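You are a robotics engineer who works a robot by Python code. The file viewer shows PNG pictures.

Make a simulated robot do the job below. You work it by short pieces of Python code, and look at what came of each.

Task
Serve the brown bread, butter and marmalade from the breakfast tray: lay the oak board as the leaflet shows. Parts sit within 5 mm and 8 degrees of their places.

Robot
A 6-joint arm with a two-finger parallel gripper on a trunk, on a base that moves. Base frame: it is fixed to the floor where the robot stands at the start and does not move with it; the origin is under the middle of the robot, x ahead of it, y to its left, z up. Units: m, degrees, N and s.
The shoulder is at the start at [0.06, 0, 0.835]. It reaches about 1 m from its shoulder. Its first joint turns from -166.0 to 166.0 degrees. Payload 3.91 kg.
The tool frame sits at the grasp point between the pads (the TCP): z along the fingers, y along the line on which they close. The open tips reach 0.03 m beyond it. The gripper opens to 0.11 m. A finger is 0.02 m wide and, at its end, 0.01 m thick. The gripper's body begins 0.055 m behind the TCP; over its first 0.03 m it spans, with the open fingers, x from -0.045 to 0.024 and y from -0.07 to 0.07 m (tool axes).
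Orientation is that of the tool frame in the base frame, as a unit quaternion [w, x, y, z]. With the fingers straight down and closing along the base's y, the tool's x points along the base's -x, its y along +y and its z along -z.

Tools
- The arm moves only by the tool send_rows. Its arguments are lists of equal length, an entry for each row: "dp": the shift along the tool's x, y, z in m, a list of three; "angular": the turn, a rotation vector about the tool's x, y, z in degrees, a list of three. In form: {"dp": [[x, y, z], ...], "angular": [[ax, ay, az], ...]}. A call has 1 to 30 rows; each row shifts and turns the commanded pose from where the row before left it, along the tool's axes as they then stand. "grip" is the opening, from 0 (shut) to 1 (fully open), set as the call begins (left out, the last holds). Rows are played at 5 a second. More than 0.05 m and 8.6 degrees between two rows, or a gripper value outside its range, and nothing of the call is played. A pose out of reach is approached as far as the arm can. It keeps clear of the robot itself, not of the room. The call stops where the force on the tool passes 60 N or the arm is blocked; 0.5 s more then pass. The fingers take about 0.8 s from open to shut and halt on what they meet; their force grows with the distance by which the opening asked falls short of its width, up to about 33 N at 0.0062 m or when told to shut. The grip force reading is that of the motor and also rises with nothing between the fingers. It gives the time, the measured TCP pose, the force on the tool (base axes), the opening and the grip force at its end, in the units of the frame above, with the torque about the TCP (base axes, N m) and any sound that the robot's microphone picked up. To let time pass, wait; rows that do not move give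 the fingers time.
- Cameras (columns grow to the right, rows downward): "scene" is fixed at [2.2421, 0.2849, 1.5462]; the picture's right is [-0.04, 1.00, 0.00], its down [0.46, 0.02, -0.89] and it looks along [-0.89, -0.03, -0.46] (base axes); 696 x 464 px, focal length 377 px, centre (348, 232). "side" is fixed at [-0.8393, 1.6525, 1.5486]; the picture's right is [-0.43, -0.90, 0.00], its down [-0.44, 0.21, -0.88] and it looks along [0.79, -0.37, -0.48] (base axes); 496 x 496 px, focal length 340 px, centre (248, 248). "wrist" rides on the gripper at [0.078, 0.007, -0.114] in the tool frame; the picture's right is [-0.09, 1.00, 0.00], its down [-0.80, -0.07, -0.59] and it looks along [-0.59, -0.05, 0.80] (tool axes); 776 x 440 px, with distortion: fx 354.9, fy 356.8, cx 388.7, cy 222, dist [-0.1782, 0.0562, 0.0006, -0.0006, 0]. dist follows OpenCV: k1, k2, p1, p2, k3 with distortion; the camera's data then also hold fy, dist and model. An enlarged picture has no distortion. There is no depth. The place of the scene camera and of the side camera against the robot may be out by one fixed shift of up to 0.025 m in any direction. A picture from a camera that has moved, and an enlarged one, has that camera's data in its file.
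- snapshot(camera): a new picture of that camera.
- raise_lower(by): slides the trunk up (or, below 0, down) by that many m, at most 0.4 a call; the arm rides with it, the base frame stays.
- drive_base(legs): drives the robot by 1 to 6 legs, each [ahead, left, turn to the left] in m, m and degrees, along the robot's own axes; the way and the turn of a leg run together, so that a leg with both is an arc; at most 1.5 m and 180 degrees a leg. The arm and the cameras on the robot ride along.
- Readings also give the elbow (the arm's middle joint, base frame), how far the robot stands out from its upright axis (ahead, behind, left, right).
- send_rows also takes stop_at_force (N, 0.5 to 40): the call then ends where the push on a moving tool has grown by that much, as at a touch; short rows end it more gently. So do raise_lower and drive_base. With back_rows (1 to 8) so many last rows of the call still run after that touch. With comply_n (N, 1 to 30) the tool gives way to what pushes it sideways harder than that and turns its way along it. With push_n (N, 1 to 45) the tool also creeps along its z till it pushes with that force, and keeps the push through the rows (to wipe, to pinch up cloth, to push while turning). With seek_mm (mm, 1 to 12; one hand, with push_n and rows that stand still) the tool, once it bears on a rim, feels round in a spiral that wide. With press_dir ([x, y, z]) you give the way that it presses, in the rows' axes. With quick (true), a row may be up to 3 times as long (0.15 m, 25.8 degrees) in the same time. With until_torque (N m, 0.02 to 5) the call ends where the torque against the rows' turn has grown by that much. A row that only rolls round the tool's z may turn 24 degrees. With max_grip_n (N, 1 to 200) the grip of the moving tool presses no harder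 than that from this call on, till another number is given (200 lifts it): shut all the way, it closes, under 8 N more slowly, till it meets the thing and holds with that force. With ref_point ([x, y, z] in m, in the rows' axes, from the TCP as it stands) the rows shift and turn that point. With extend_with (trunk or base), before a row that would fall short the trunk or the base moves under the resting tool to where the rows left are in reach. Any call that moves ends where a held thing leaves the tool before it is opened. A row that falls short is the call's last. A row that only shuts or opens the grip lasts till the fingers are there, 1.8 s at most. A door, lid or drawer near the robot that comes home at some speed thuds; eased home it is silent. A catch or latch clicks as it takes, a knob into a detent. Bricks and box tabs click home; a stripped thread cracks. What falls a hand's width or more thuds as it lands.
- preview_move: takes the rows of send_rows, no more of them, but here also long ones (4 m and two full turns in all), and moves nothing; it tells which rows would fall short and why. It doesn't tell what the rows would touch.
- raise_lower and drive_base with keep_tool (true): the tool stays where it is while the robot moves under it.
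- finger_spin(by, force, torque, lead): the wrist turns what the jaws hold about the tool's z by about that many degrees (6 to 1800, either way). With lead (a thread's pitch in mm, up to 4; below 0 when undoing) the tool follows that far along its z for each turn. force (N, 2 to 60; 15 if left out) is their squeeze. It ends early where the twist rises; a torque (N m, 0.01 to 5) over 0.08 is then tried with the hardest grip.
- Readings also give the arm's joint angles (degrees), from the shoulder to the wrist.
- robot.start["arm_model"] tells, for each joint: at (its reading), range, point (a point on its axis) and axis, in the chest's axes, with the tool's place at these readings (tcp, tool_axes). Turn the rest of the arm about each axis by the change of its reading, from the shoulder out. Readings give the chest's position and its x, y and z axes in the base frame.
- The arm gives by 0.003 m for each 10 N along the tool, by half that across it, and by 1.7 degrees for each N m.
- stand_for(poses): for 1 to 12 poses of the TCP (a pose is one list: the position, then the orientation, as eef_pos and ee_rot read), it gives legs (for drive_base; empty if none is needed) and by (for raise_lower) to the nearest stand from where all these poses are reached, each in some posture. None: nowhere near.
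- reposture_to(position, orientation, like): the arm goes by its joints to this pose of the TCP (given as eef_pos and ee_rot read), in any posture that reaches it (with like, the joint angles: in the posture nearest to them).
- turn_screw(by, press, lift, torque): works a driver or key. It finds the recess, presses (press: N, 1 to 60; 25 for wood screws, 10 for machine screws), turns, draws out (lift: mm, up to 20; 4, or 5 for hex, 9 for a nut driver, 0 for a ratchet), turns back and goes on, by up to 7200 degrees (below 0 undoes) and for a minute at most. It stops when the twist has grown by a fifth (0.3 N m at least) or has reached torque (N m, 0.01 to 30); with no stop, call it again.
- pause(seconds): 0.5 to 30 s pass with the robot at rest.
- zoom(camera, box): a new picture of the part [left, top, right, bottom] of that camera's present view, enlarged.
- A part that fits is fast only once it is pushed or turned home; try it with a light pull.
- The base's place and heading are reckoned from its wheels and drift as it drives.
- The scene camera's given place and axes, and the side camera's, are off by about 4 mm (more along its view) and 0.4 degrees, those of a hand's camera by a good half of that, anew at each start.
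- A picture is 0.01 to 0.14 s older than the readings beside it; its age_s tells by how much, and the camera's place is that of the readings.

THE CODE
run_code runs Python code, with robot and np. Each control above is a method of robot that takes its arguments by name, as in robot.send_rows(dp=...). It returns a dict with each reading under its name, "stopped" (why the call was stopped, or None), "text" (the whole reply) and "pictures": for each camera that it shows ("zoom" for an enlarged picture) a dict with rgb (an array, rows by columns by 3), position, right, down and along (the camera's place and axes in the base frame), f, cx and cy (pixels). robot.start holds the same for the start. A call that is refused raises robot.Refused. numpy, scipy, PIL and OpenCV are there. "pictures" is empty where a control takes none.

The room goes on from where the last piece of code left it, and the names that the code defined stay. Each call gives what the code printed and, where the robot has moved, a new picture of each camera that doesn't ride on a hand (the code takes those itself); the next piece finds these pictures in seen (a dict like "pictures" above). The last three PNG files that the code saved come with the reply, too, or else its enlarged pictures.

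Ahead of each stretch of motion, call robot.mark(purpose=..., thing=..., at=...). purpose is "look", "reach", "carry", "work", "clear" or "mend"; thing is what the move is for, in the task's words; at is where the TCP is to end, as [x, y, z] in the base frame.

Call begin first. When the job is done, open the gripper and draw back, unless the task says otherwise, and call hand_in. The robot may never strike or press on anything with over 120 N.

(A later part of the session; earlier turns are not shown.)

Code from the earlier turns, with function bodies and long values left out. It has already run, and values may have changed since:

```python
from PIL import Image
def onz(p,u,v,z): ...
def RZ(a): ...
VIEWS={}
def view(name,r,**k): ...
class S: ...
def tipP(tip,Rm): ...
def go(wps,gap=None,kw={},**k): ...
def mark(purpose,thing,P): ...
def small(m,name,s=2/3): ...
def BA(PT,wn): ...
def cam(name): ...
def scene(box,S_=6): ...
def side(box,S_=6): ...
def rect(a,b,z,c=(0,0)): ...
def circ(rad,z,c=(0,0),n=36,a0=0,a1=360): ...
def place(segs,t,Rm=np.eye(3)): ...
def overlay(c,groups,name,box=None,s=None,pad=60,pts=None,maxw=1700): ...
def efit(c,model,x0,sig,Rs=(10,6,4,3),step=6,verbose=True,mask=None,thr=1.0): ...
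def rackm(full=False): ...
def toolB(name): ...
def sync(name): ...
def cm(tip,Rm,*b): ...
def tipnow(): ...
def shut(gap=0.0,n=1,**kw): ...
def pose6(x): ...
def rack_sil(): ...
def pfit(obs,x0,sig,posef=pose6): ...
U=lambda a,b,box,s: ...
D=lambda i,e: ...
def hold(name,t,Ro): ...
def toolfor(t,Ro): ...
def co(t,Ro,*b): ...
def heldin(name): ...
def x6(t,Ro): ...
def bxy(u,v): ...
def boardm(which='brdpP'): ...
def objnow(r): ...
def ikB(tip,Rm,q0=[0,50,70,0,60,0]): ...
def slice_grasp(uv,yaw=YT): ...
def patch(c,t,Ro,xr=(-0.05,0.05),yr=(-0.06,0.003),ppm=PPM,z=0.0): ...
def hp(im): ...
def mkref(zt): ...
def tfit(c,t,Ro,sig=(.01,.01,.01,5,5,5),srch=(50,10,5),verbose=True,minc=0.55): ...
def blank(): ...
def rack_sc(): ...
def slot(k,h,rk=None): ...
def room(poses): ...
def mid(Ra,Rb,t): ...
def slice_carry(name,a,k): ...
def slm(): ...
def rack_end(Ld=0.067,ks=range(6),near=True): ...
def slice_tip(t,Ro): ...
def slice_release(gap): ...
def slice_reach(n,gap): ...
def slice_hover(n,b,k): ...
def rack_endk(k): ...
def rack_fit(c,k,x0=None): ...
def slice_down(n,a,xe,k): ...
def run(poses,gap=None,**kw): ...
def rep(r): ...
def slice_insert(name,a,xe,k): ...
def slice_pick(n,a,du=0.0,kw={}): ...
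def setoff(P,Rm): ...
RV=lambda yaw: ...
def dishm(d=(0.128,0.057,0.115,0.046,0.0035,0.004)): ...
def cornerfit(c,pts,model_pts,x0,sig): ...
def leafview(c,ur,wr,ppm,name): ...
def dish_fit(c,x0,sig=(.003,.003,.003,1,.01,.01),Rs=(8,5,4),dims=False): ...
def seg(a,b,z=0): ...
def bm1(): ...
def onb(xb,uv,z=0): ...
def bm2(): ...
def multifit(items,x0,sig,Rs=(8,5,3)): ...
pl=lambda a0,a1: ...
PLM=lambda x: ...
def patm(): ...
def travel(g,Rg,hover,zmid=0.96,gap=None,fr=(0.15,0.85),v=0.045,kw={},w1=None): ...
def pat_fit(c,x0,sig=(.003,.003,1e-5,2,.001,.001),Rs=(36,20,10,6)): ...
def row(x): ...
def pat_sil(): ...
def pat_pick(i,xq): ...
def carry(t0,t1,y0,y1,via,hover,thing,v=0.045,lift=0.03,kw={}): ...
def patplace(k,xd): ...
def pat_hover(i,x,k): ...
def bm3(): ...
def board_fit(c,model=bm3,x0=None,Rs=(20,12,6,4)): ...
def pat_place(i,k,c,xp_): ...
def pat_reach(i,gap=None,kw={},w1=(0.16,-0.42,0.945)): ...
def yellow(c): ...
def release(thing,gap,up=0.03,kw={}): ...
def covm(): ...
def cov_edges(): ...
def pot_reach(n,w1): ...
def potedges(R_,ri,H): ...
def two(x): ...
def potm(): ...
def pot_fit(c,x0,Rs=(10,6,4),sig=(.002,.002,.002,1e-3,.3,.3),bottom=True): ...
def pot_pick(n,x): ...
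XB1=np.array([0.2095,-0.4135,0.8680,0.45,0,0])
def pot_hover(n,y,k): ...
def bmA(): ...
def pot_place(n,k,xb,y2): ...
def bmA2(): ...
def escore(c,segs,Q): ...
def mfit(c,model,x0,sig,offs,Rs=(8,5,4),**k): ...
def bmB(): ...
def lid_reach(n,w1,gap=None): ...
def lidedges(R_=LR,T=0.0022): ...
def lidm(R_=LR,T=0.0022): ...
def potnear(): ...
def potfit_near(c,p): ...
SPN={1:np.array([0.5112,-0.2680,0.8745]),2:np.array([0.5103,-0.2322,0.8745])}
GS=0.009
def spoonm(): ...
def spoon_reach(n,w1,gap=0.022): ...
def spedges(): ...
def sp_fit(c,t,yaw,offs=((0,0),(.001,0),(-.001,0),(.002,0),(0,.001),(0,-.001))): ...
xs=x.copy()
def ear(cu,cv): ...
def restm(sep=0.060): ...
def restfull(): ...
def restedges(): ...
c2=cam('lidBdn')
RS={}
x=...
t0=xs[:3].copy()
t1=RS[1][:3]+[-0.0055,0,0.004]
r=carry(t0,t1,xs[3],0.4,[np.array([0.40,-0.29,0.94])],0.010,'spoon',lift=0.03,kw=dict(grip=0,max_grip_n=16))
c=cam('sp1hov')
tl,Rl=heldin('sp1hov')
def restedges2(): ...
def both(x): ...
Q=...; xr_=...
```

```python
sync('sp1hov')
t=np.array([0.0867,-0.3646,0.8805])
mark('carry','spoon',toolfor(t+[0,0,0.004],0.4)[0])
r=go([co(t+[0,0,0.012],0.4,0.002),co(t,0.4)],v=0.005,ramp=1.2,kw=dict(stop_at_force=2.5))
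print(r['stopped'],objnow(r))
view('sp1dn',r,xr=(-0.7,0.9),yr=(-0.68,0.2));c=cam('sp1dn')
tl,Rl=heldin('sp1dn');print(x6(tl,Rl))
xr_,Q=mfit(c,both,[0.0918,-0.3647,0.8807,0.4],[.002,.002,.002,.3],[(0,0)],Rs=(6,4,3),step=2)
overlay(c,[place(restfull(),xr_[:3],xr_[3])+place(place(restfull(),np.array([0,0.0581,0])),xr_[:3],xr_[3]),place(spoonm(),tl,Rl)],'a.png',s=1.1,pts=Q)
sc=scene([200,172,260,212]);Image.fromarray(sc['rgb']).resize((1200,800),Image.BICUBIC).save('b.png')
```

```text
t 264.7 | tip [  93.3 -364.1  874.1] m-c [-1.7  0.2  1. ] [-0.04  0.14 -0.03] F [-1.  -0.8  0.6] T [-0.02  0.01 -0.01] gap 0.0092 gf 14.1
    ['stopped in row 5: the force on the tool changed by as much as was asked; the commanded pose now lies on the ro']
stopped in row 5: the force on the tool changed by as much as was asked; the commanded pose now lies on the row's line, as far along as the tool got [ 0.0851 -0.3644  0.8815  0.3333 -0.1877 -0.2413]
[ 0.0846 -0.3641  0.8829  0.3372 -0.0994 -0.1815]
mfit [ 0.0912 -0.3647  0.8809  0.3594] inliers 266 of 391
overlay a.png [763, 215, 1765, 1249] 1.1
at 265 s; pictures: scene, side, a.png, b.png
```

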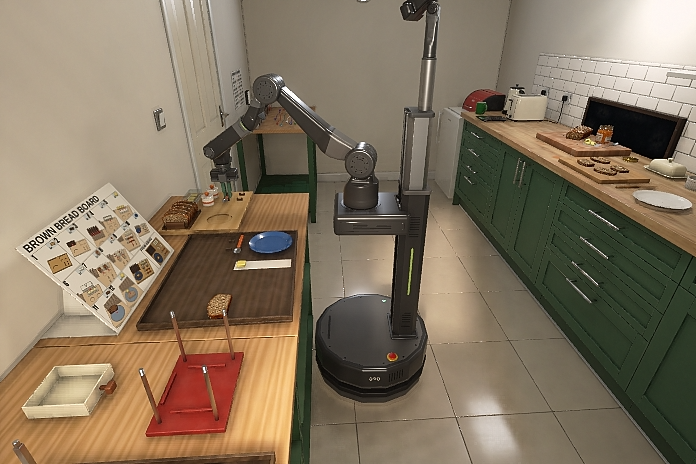

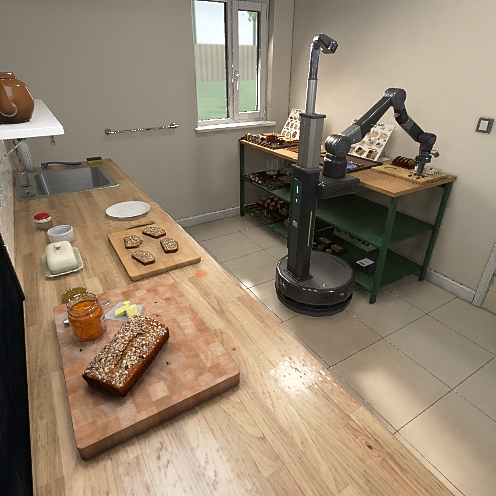

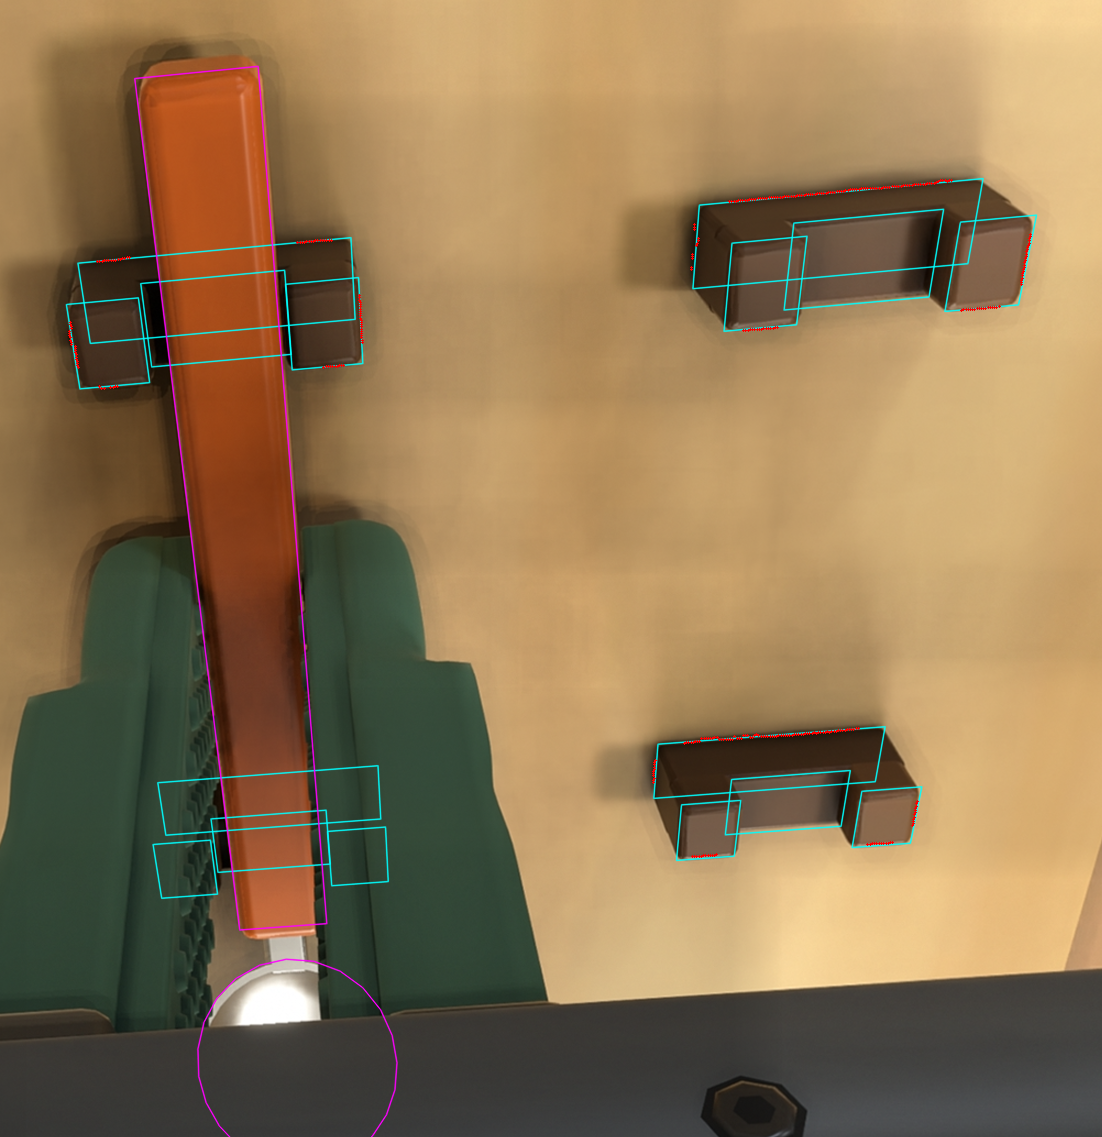

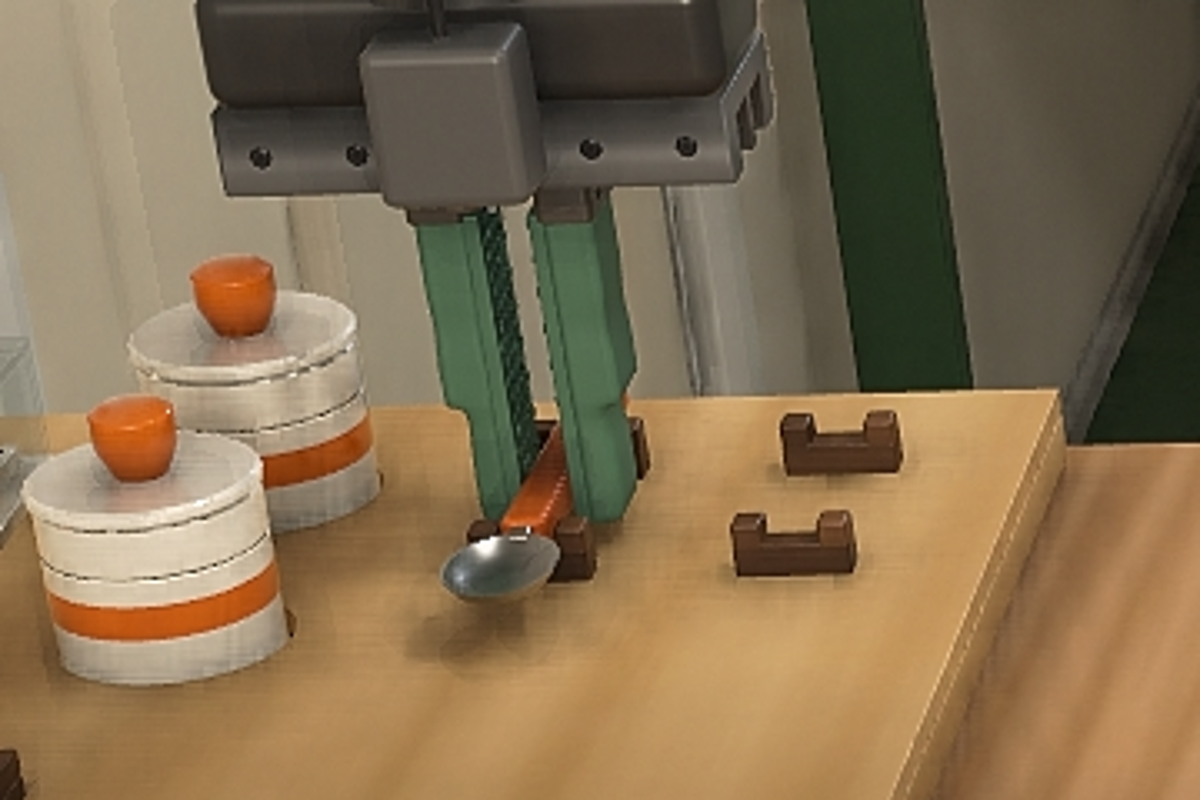

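```python
sync('sp1dn')
r=release('spoon',0.022,up=0.028,kw=dict(max_grip_n=14))
view('sp1out',r,xr=(-0.7,0.9),yr=(-0.68,0.2))
SPN[2]=np.array([0.5126,-0.2322,0.872])
c=spoon_reach(2,np.array([0.14,-0.35,0.945]))
x,Q=sp_fit(c,SPN[2],1.4)
overlay(c,[place(spoonm(),x[:3],x[3]),place(spedges(),x[:3],x[3])],'a.png',s=1.0,pts=Q)
small(VIEWS['sp1out'],'b.png',0.6);small(VIEWS['sp2pre'],'c.png',0.6)
print(toolB('sp2pre'))
```

```text
t 266.4 | tip [  93.1 -364.   902.1] m-c [ 0.3 -0.3 -1.4] [ 0.08  0.13 -0.03] F [ 0.4 -0.8 -0.2] T [-0.02  0.01  0.02] gap 0.0222 gf 0.1
rows 13 min [ -37.   43.   65.   -0.   44. -102.] max [  9.  57.  87.   0.  59. -57.] end [-37.  49.  87.   0.  44. -57.] err 0.0
t 270.0 | tip [ 521.4 -230.8  887.1] m-c [-0.2  1.1 -4.4] [ 0.17  0.31 -0.03] F [-0.6  0.6 -0.4] T [-0.03 -0.01  0.  ] gap 0.0222 gf 0.1
mfit [ 0.5127 -0.2326  0.872   1.5093] inliers 226 of 425
overlay a.png [816, 151, 1159, 1215] 1.0
(array([ 0.5219, -0.2303,  0.9179]), array([[-0.9998, -0.0211,  0.0002],
       [-0.0211,  0.9998,  0.0033],
       [-0.0003,  0.0033, -1.    ]]))
at 270 s; pictures: scene, side, a.png, b.png, c.png
```

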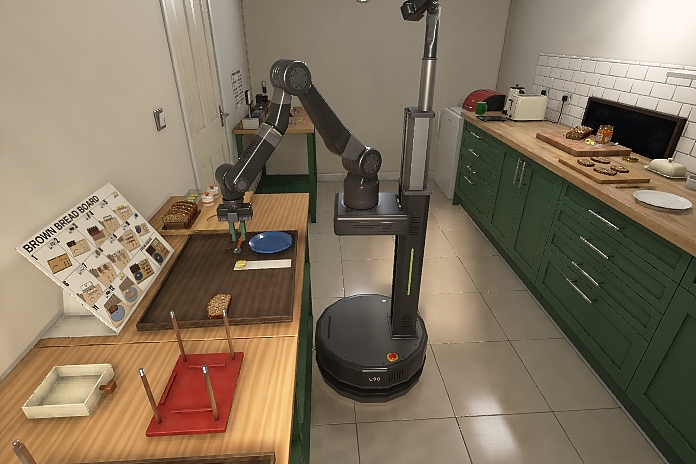

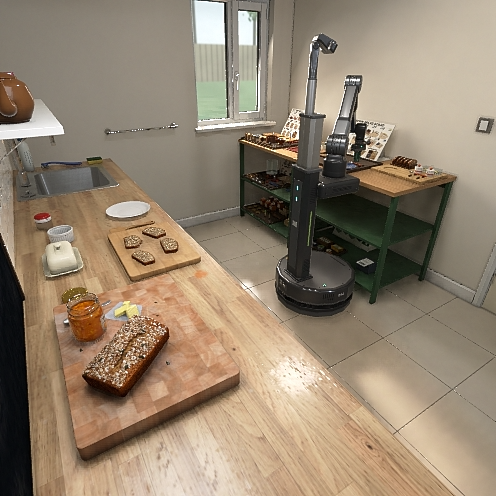

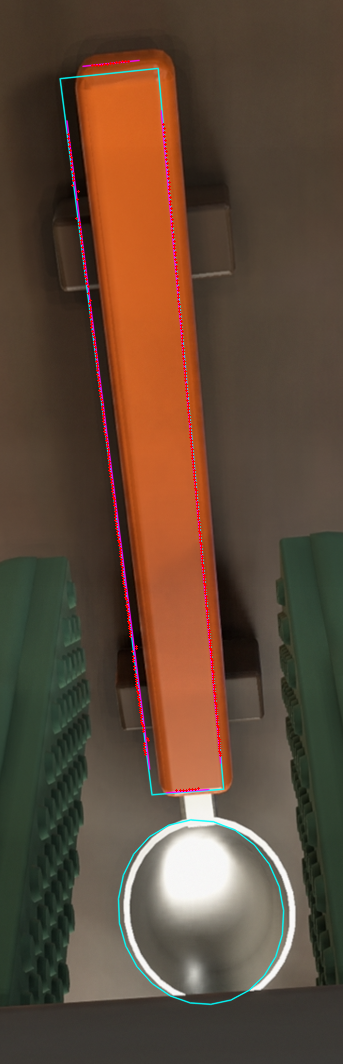

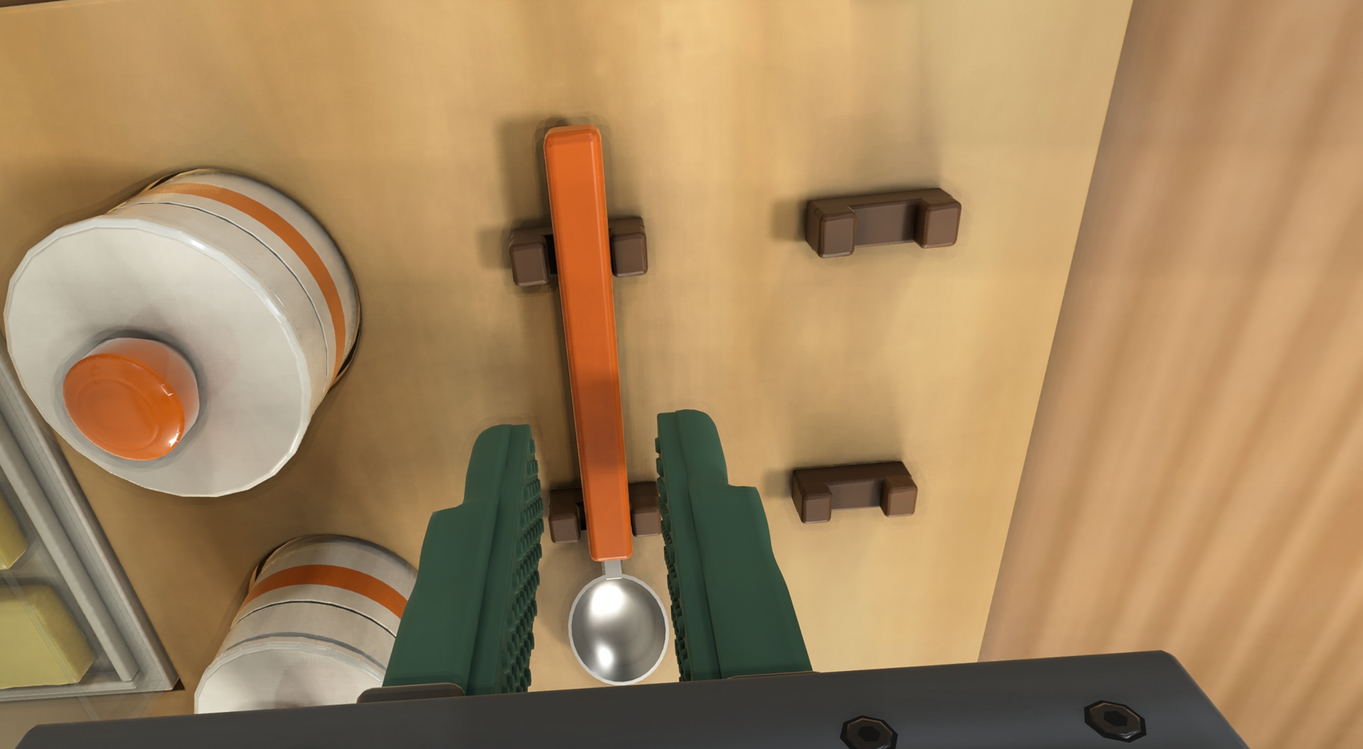

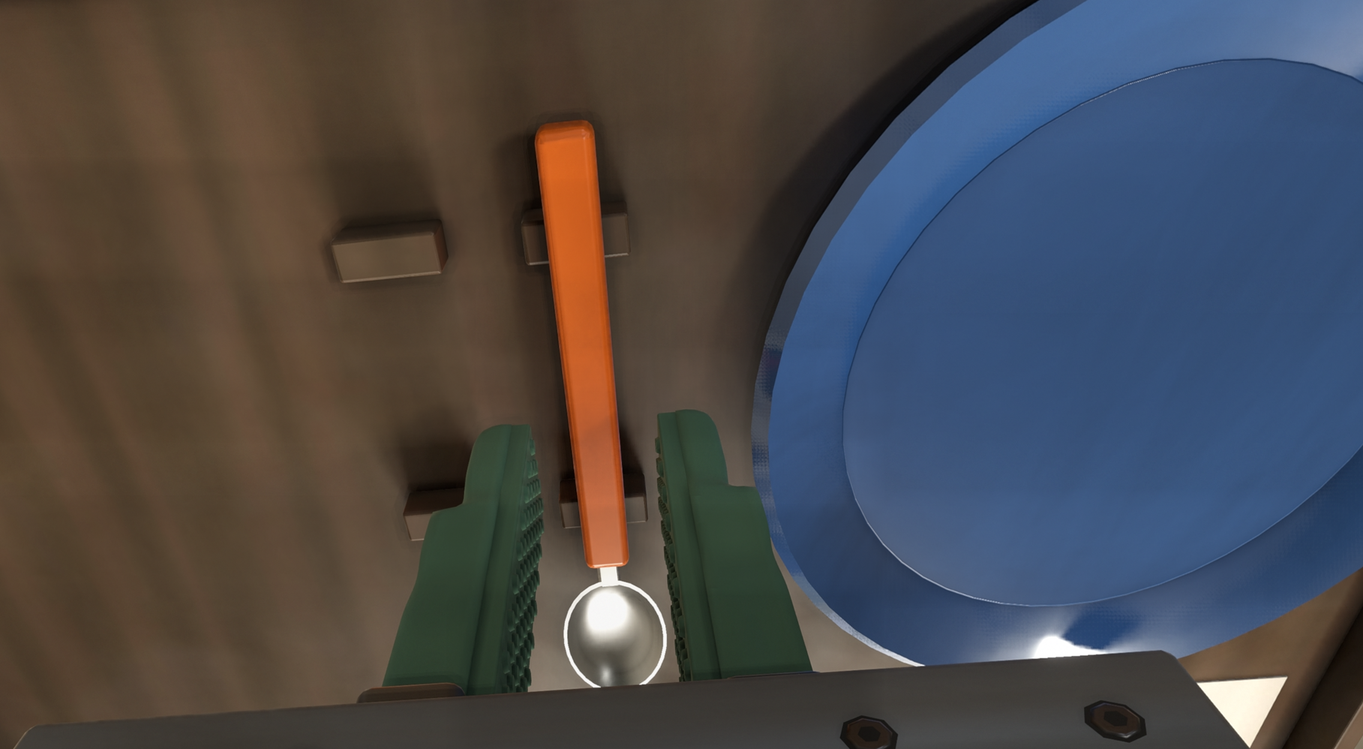

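```python
def sp_fit1(c,x0): return mfit(c,lambda x:place(spedges(),x[:3],x[3]),x0,[.002,.002,.00001,1],[(0,0)],Rs=(5,3),step=3)
x,Q=sp_fit1(c,[0.5118,-0.2313,0.872,1.45])
overlay(c,[place(spoonm(),x[:3],x[3]),place(spedges(),x[:3],x[3])],'a.png',s=0.9,pts=Q)
sync('sp2pre')
g=x[:3]+RZ(x[3])@[GS,0,0];g[2]=0.8640;Rg=RV(x[3]);print(g)
assert abs(g[1]+0.2311)<0.001
mark('reach','spoon',tipP(g,Rg))
r=go([cm(g,Rg)],v=0.012,ramp=1.5,kw=dict(stop_at_force=3))
assert not r['stopped']
r=shut(0,max_grip_n=7.5)
assert 0.008<r['finger_gap']<0.0105
view('sp2gr',r,xr=(-0.7,0.9),yr=(-0.68,0.2));c=cam('sp2gr')
P_,R_=toolB('sp2gr');tp=P_+0.026*R_[:,2]
x,Q=mfit(c,lambda x:place(spedges(),x[:3],x[3]),[x[0],tp[1]-0.0004,0.872,x[3]],[.002,.002,.00001,1],[(0,0),(.001,0),(-.001,0)],Rs=(5,3),step=3);xs=x.copy()
overlay(c,[place(spoonm(),x[:3],x[3]),place(spedges(),x[:3],x[3])],'b.png',s=0.9,pts=Q,pad=120)
sync('sp2gr');t0=xs[:3].copy();hold('sp2gr',t0,RZ(xs[3]));print(S.H)
t1=RS[2][:3]+[-0.0055,0.001,0.002];print(t1)
r=carry(t0,t1,xs[3],0.4,[np.array([0.40,-0.25,0.94])],0.010,'spoon',lift=0.03,kw=dict(grip=0,max_grip_n=16))
view('sp2hov',r,xr=(-0.7,0.9),yr=(-0.68,0.2));c=cam('sp2hov')
tl,Rl=heldin('sp2hov');print(x6(tl,Rl))
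xr_,Q=mfit(c,lambda x:place(restedges2(),x[:3],x[3]),[*RS[2][:3],0.4],[.002,.002,.00001,.001],[(0,0),(.001,0),(-.001,0),(0,.001),(0,-.001)],Rs=(6,4,3),step=2)
overlay(c,[place(restfull(),xr_[:3],xr_[3])+place(place(restfull(),np.array([0,-0.0581,0])),xr_[:3],xr_[3]),place(spoonm(),tl,Rl)],'c.png',s=1.25,pts=Q)
```

```text
mfit [ 0.5117 -0.2315  0.872   1.3929] inliers 227 of 359
overlay a.png [827, 139, 1166, 1210] 0.9
[ 0.5207 -0.2313  0.864 ]
t 271.5 | tip [ 520.9 -230.8  862.9] m-c [ 0.4  0.5 -1.1] [0.25 0.41 0.14] F [ 0.7 -0.4 -0.3] T [-0.01 -0.01 -0.01] gap 0.0222 gf 0.0
t 272.8 | tip [ 519.6 -231.1  863.7] m-c [-0.8  0.3 -0.3] [0.03 0.65 0.14] F [-0.1 -0.1 -1. ] T [-0.02 -0.02 -0.02] gap 0.0094 gf 16.0
    ['mean force: [0.01, -0.09, 0.0]']
mfit [ 0.5107 -0.232   0.872   1.3261] inliers 240 of 289
overlay b.png [768, 129, 1243, 1249] 0.9
(array([ 0.0097, -0.    ,  0.0217]), array([[-1.    , -0.0042,  0.009 ],
       [-0.0042,  1.    , -0.0015],
       [-0.009 , -0.0016, -1.    ]]))
[ 0.0856 -0.3057  0.8827]
rows 14 min [ -37.   43.   76.    0.   42. -105.] max [ 11.  54.  91.   0.  50. -58.] end [  11.   54.   76.    0.   49. -105.] err 0.0
t 276.7 | tip [  95.5 -306.3  885.5] m-c [ 0.1 -0.8  1.2] [0.35 0.29 0.03] F [ 0.5 -1.1  0.2] T [-0.01  0.02 -0.02] gap 0.0094 gf 15.8
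[ 0.0864 -0.3069  0.8946  0.4781  0.196  -0.3503]
mfit [ 0.0901 -0.3069  0.8807  0.4   ] inliers 63 of 73
overlay c.png [218, 199, 1183, 1249] 1.25
at 277 s; pictures: scene, side, a.png, b.png, c.png
```

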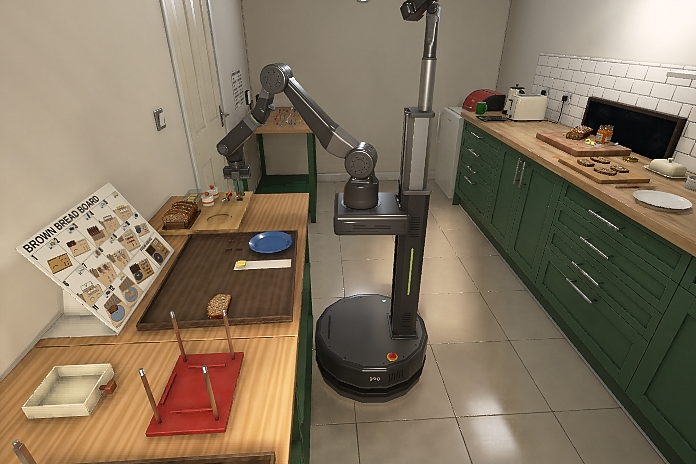

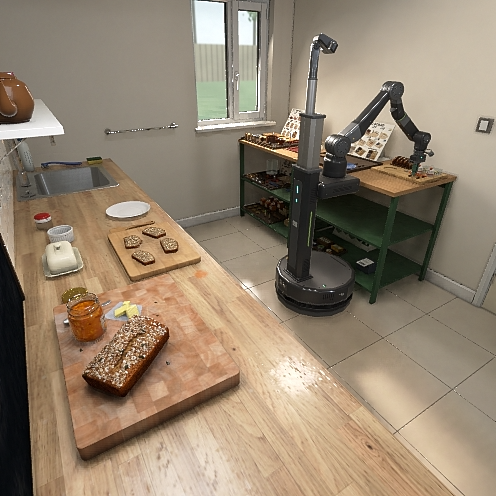

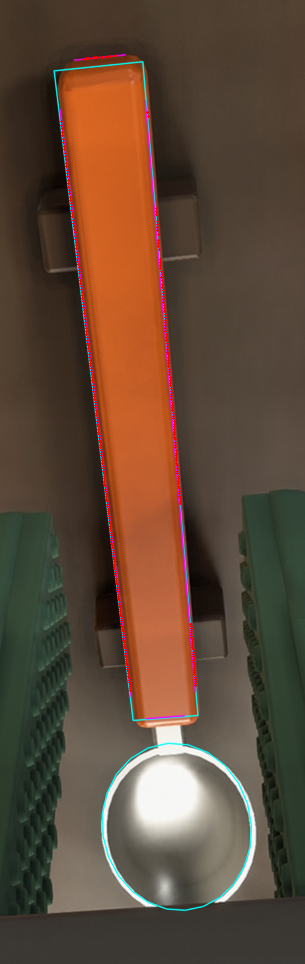

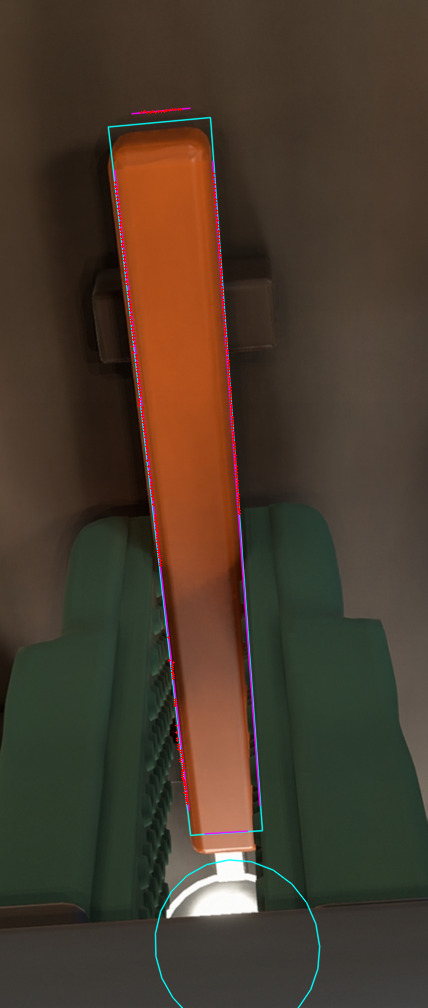

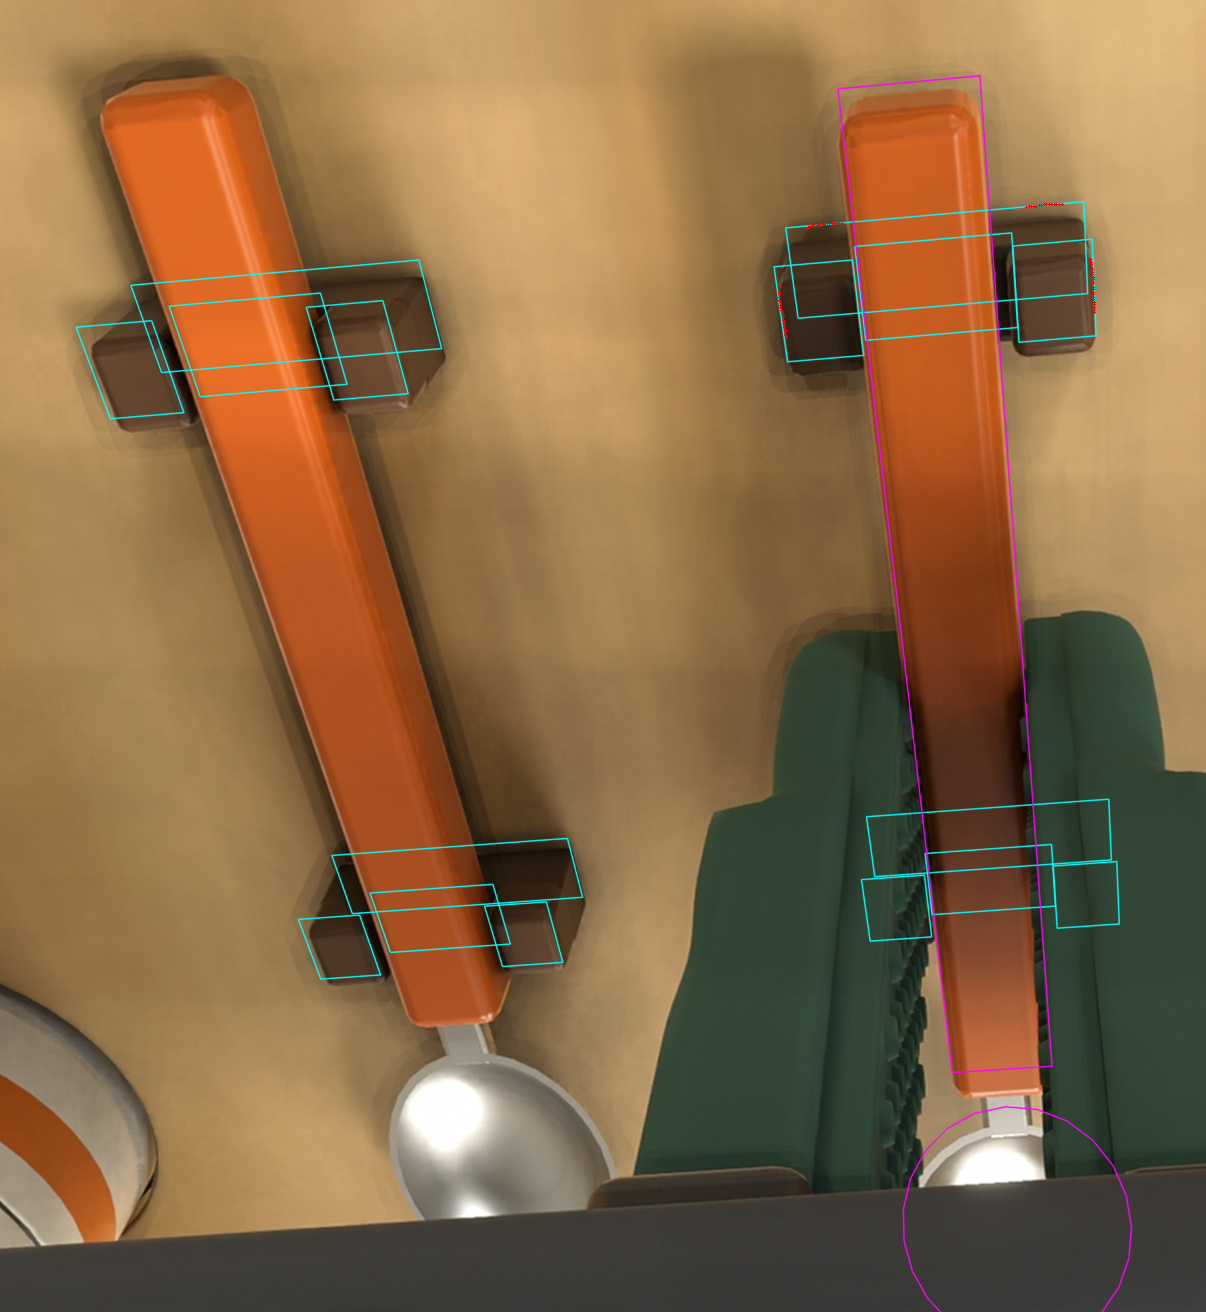

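```python
hold('sp2hov',tl+[0.0018,-0.0001,0],Rl);sync('sp2hov')
t=np.array([0.0865,-0.3068,0.8795])
mark('carry','spoon',toolfor(t+[0,0,0.004],0.4)[0])
r=go([co(t+[0,0,0.011],0.4,0.002),co(t,0.4)],v=0.005,ramp=1.2,kw=dict(stop_at_force=2.5))
print(r['stopped'],objnow(r))
view('sp2dn',r,xr=(-0.7,0.9),yr=(-0.68,0.2));c=cam('sp2dn')
tl,Rl=heldin('sp2dn');print(x6(tl,Rl))
xr_=np.array([0.0913,-0.3068,0.880,0.4])
overlay(c,[place(restfull(),xr_[:3],xr_[3])+place(place(restfull(),np.array([0,-0.0581,0])),xr_[:3],xr_[3]),place(spoonm(),tl,Rl)],'a.png',s=1.0)
sc=scene([200,172,260,212]);Image.fromarray(sc['rgb']).resize((1200,800),Image.BICUBIC).save('b.png')
```

```text
t 278.4 | tip [  94.3 -305.3  872.6] m-c [0.  1.4 1.5] [0.11 0.42 0.11] F [-0.1  0.1 -0.3] T [ 0.02  0.02 -0.01] gap 0.0094 gf 15.8
    ['stopped in row 5: the force on the tool changed by as much as was asked; the commanded pose now lies on the ro']
stopped in row 5: the force on the tool changed by as much as was asked; the commanded pose now lies on the row's line, as far along as the tool got [ 0.0865 -0.3055  0.881   0.4768 -0.2212  0.075 ]
[ 0.0857 -0.3062  0.8825  0.4616 -0.2794 -0.0565]
overlay a.png [182, 222, 1182, 1249] 1.0
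at 278 s; pictures: scene, side, a.png, b.png
```

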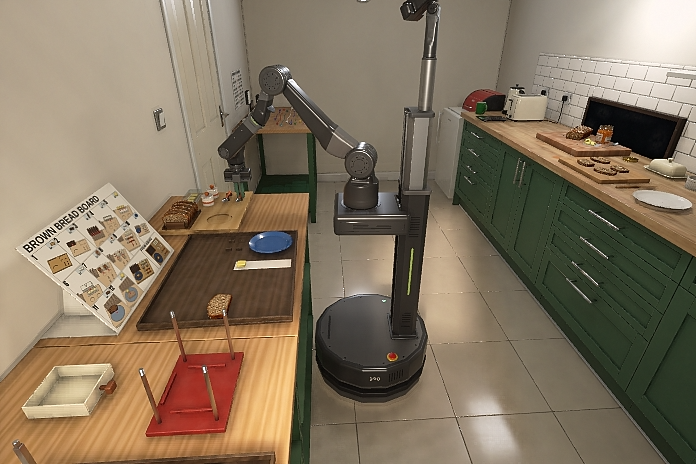

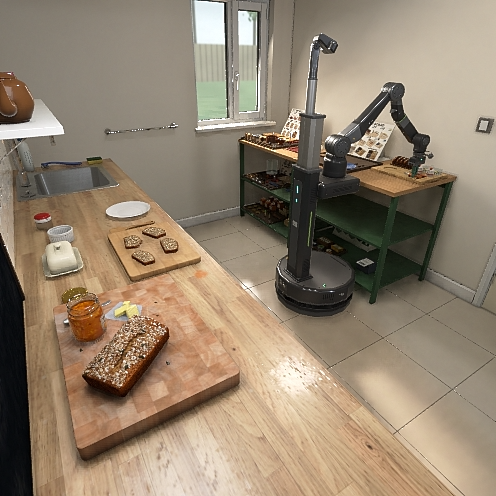

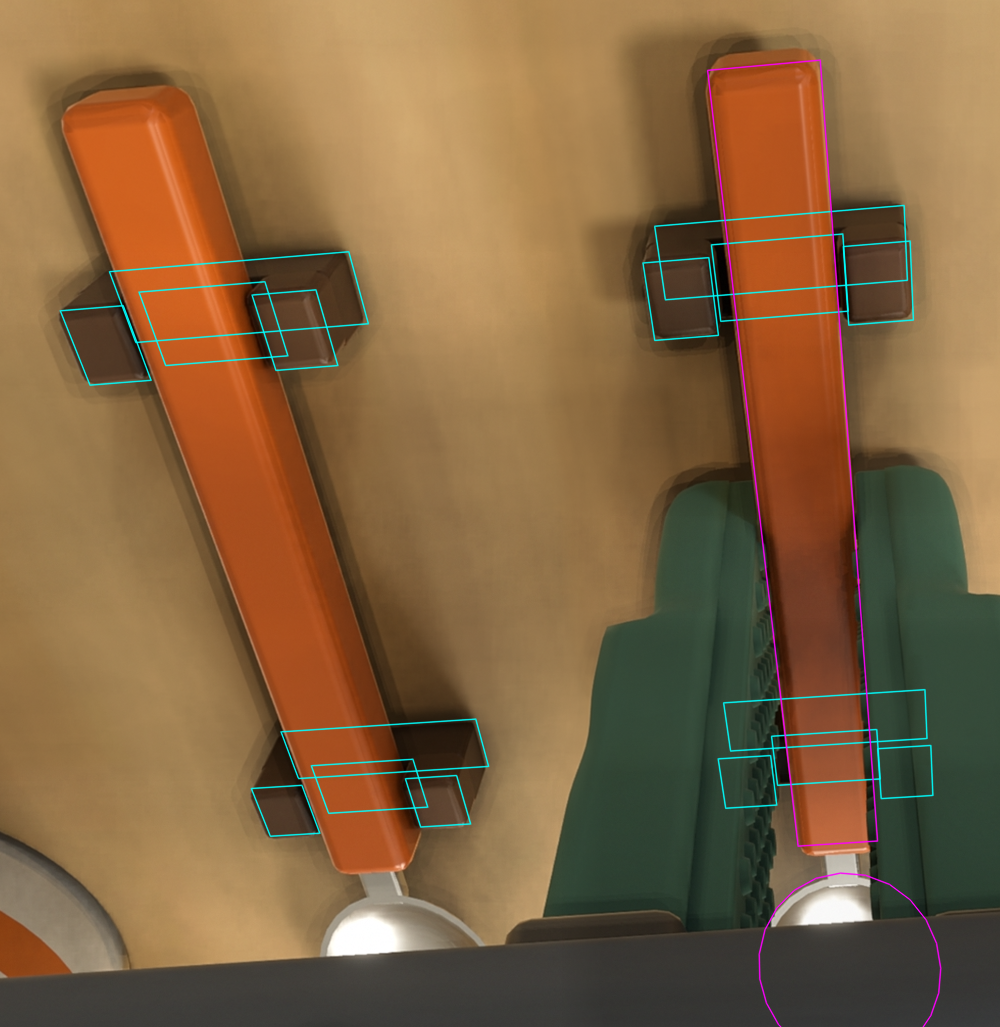

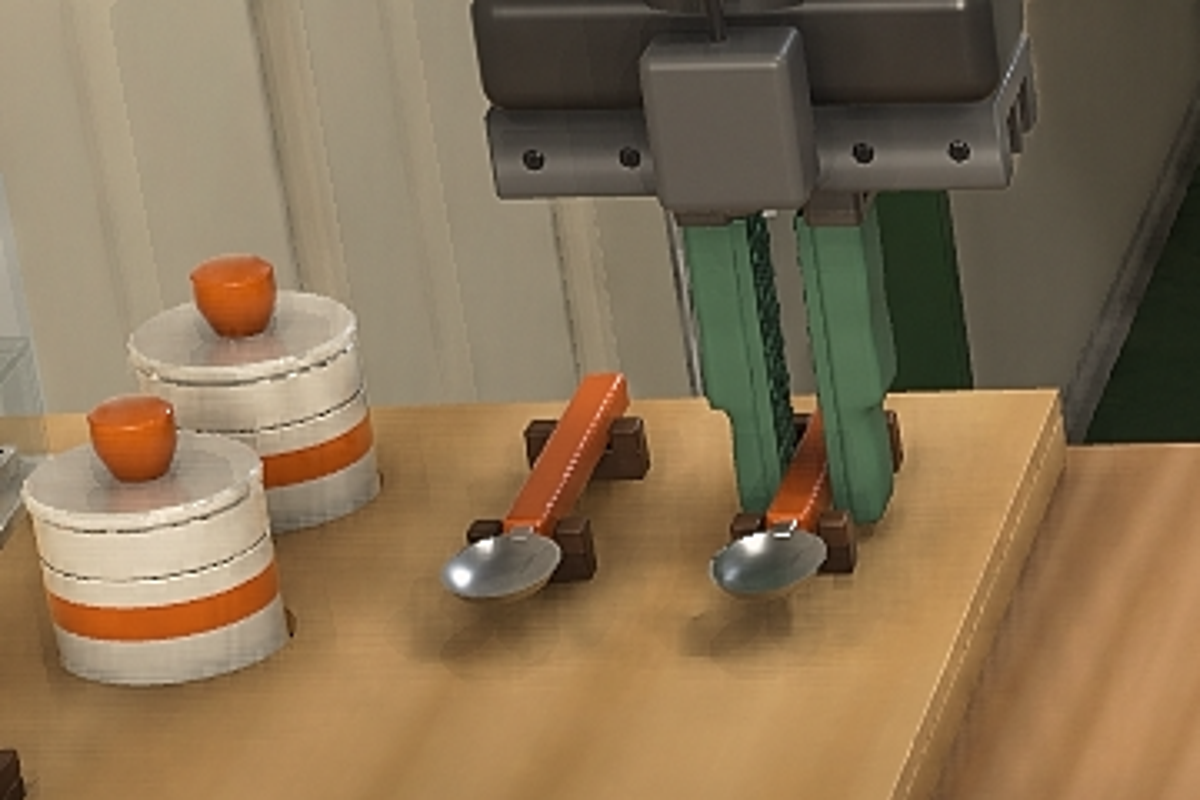

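```python
sc=scene([225,215,315,275]);Image.fromarray(sc['rgb']).resize((1620,1080),Image.BICUBIC).save('a.png')
small(VIEWS['sp2gr'],'b.png',0.7)
print(list(VIEWS.keys()))
print(S.r['text'])
```

```text
['top', 'rackpre', 'rackgrip', 'racklift', 'rackhov', 'rackout', 'A1pre', 'A1down', 'A1grip', 'A1hov', 'A1in', 'A2pre', 'A2grip', 'A2hov', 'A3pre', 'A3grip', 'A3hov', 'B1pre', 'B1grip', 'B1hov', 'B2pre', 'B2grip', 'B2hov', 'dishpre', 'dishdown', 'dishgrip', 'dishhov', 'dishhov2', 'dishin', 'dishout', 'p3pre', 'p3grip', 'p3hov', 'p3out', 'p2pre', 'p2grip', 'p2hov', 'p2out', 'p1pre', 'p1grip', 'p1hov', 'p1out', 'covpre', 'covgrip', 'covhov', 'covhov2', 'covin', 'potApre', 'potAgrip', 'potAhov', 'potAin', 'potAin2', 'potAout', 'potBpre', 'potBgrip', 'potBhov', 'potBhov2', 'potBout', 'lidApre', 'lidAgr', 'lidAhov', 'lidAdn', 'lidAout', 'lidBpre', 'lidBgr', 'lidBhov', 'lidBdn', 'lidBout', 'sp1pre', 'sp1gr', 'sp1hov', 'sp1dn', 'sp1out', 'sp2pre', 'sp2gr', 'sp2hov', 'sp2dn']
t: 278.4
eef_pos: [0.6679, -0.2853, 0.9026]
ee_rot: [-0.005, -0.062, 0.998, -0.003]
ft_force: [-0.1, 0.1, -0.3]
ft_torque: [0.02, 0.02, -0.01]
finger_gap: 0.0094
grip_force: 15.8
joint angles: [10.5, 54.9, 0.0, 76.8, -0.7, 47.7, -103.7]
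elbow: [0.7661, -0.0568, 1.3883]
joints allow a turn about the tool's z of: [270.0, -60.0]
trunk travel left (down, up): [-0.513, 0.027]
robot x, y, heading: [0.7995, 0.3253, -86.4]
stands out: [0.663, 0.28, 0.28, 0.28]
chest position: [0.7993, 0.3224, 1.097]
chest axes: [[0.0593, -0.9982, -0.0017], [0.9982, 0.0593, 0.0005], [-0.0004, -0.0017, 1.0]]
stopped in row 5: the force on the tool changed by as much as was asked; the commanded pose now lies on the row's line, as far along as the tool got
at 278 s; pictures: a.png, b.png
```

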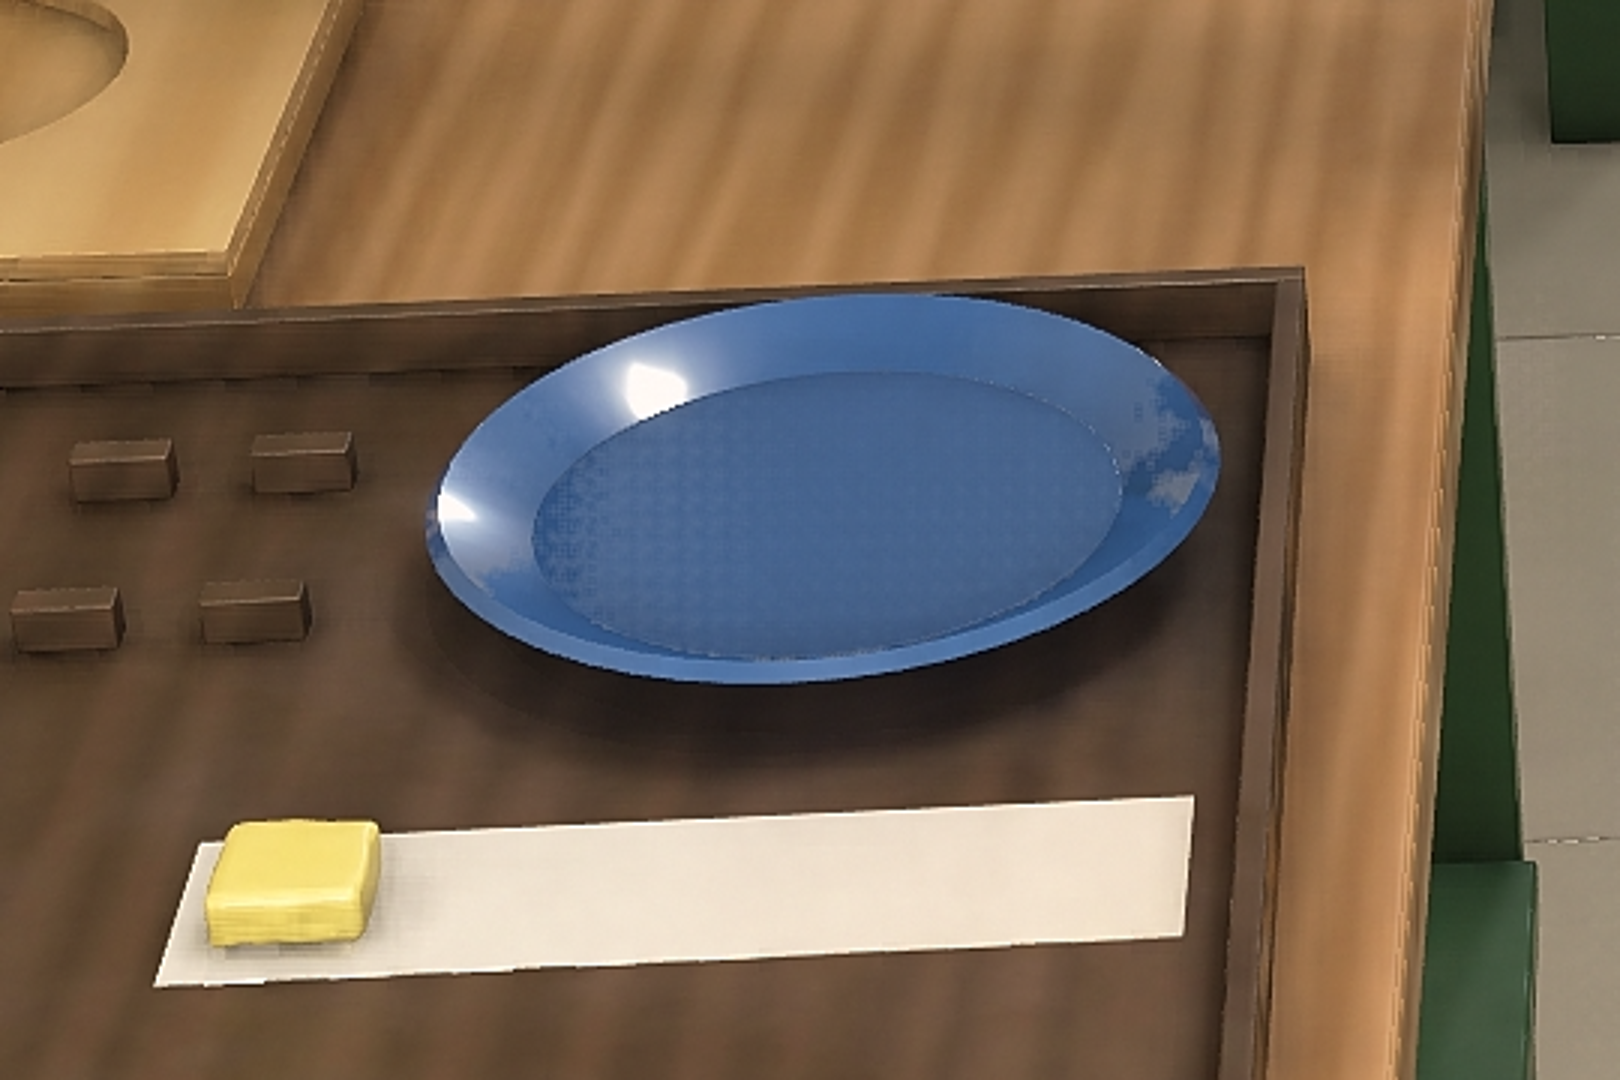

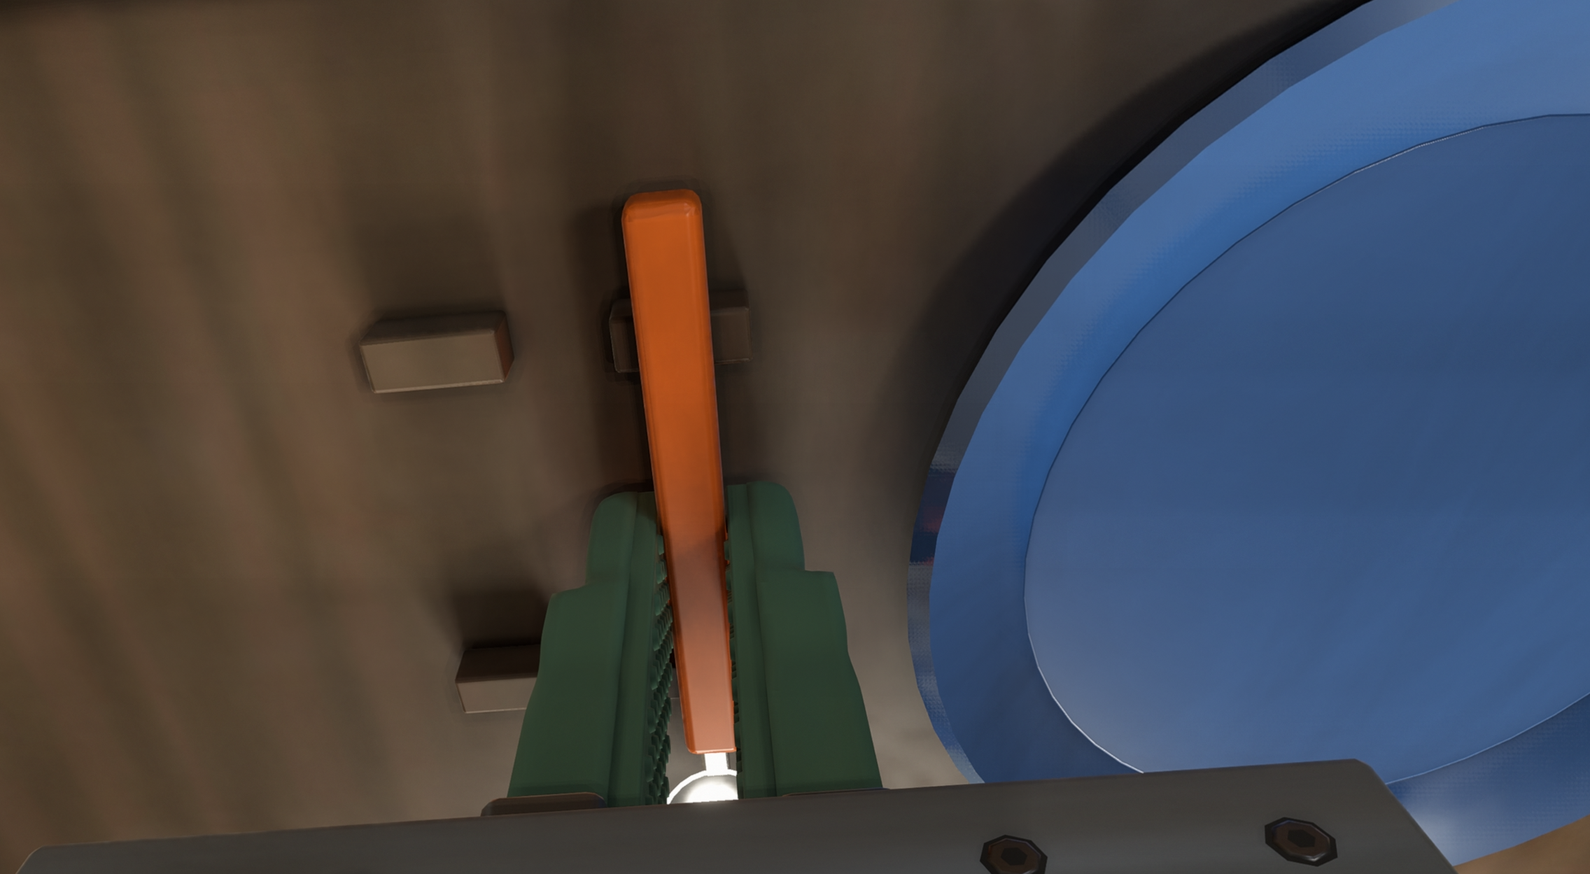

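```python
scP=scene([235,220,305,262])
def plm(x,which):
    cu,cv,r0,z0,r1,z1,r2,z2=x[:8];sg=[]
    for k,a0,a1 in which:
        rr,zz={0:(r0,z0),1:(r1,z1),2:(r2,z2)}[k];sg+=circ(rr,zz,(cu,cv),n=max(4,int((a1-a0)/7.5)),a0=a0,a1=a1)
    return sg
x0=np.array([0.521,-0.122,0.058,0.866,0.0755,0.8765,0.078,0.873])
allw=[(0,0,360),(1,0,360),(2,0,360)]
overlay(scP,[plm(x0,[w]) for w in allw],'a.png',s=4,pad=20)
overlay(cam('sp2pre'),[plm(x0,[w]) for w in allw],'b.png',s=0.9)
overlay(cam('p2pre'),[plm(x0,[w]) for w in allw],'c.png',s=0.9)
```

```text
overlay a.png [62, 46, 367, 217] 4
overlay b.png [1183, 0, 2272, 1193] 0.9
overlay c.png [0, 0, 1985, 395] 0.9
at 278 s; pictures: a.png, b.png, c.png
```

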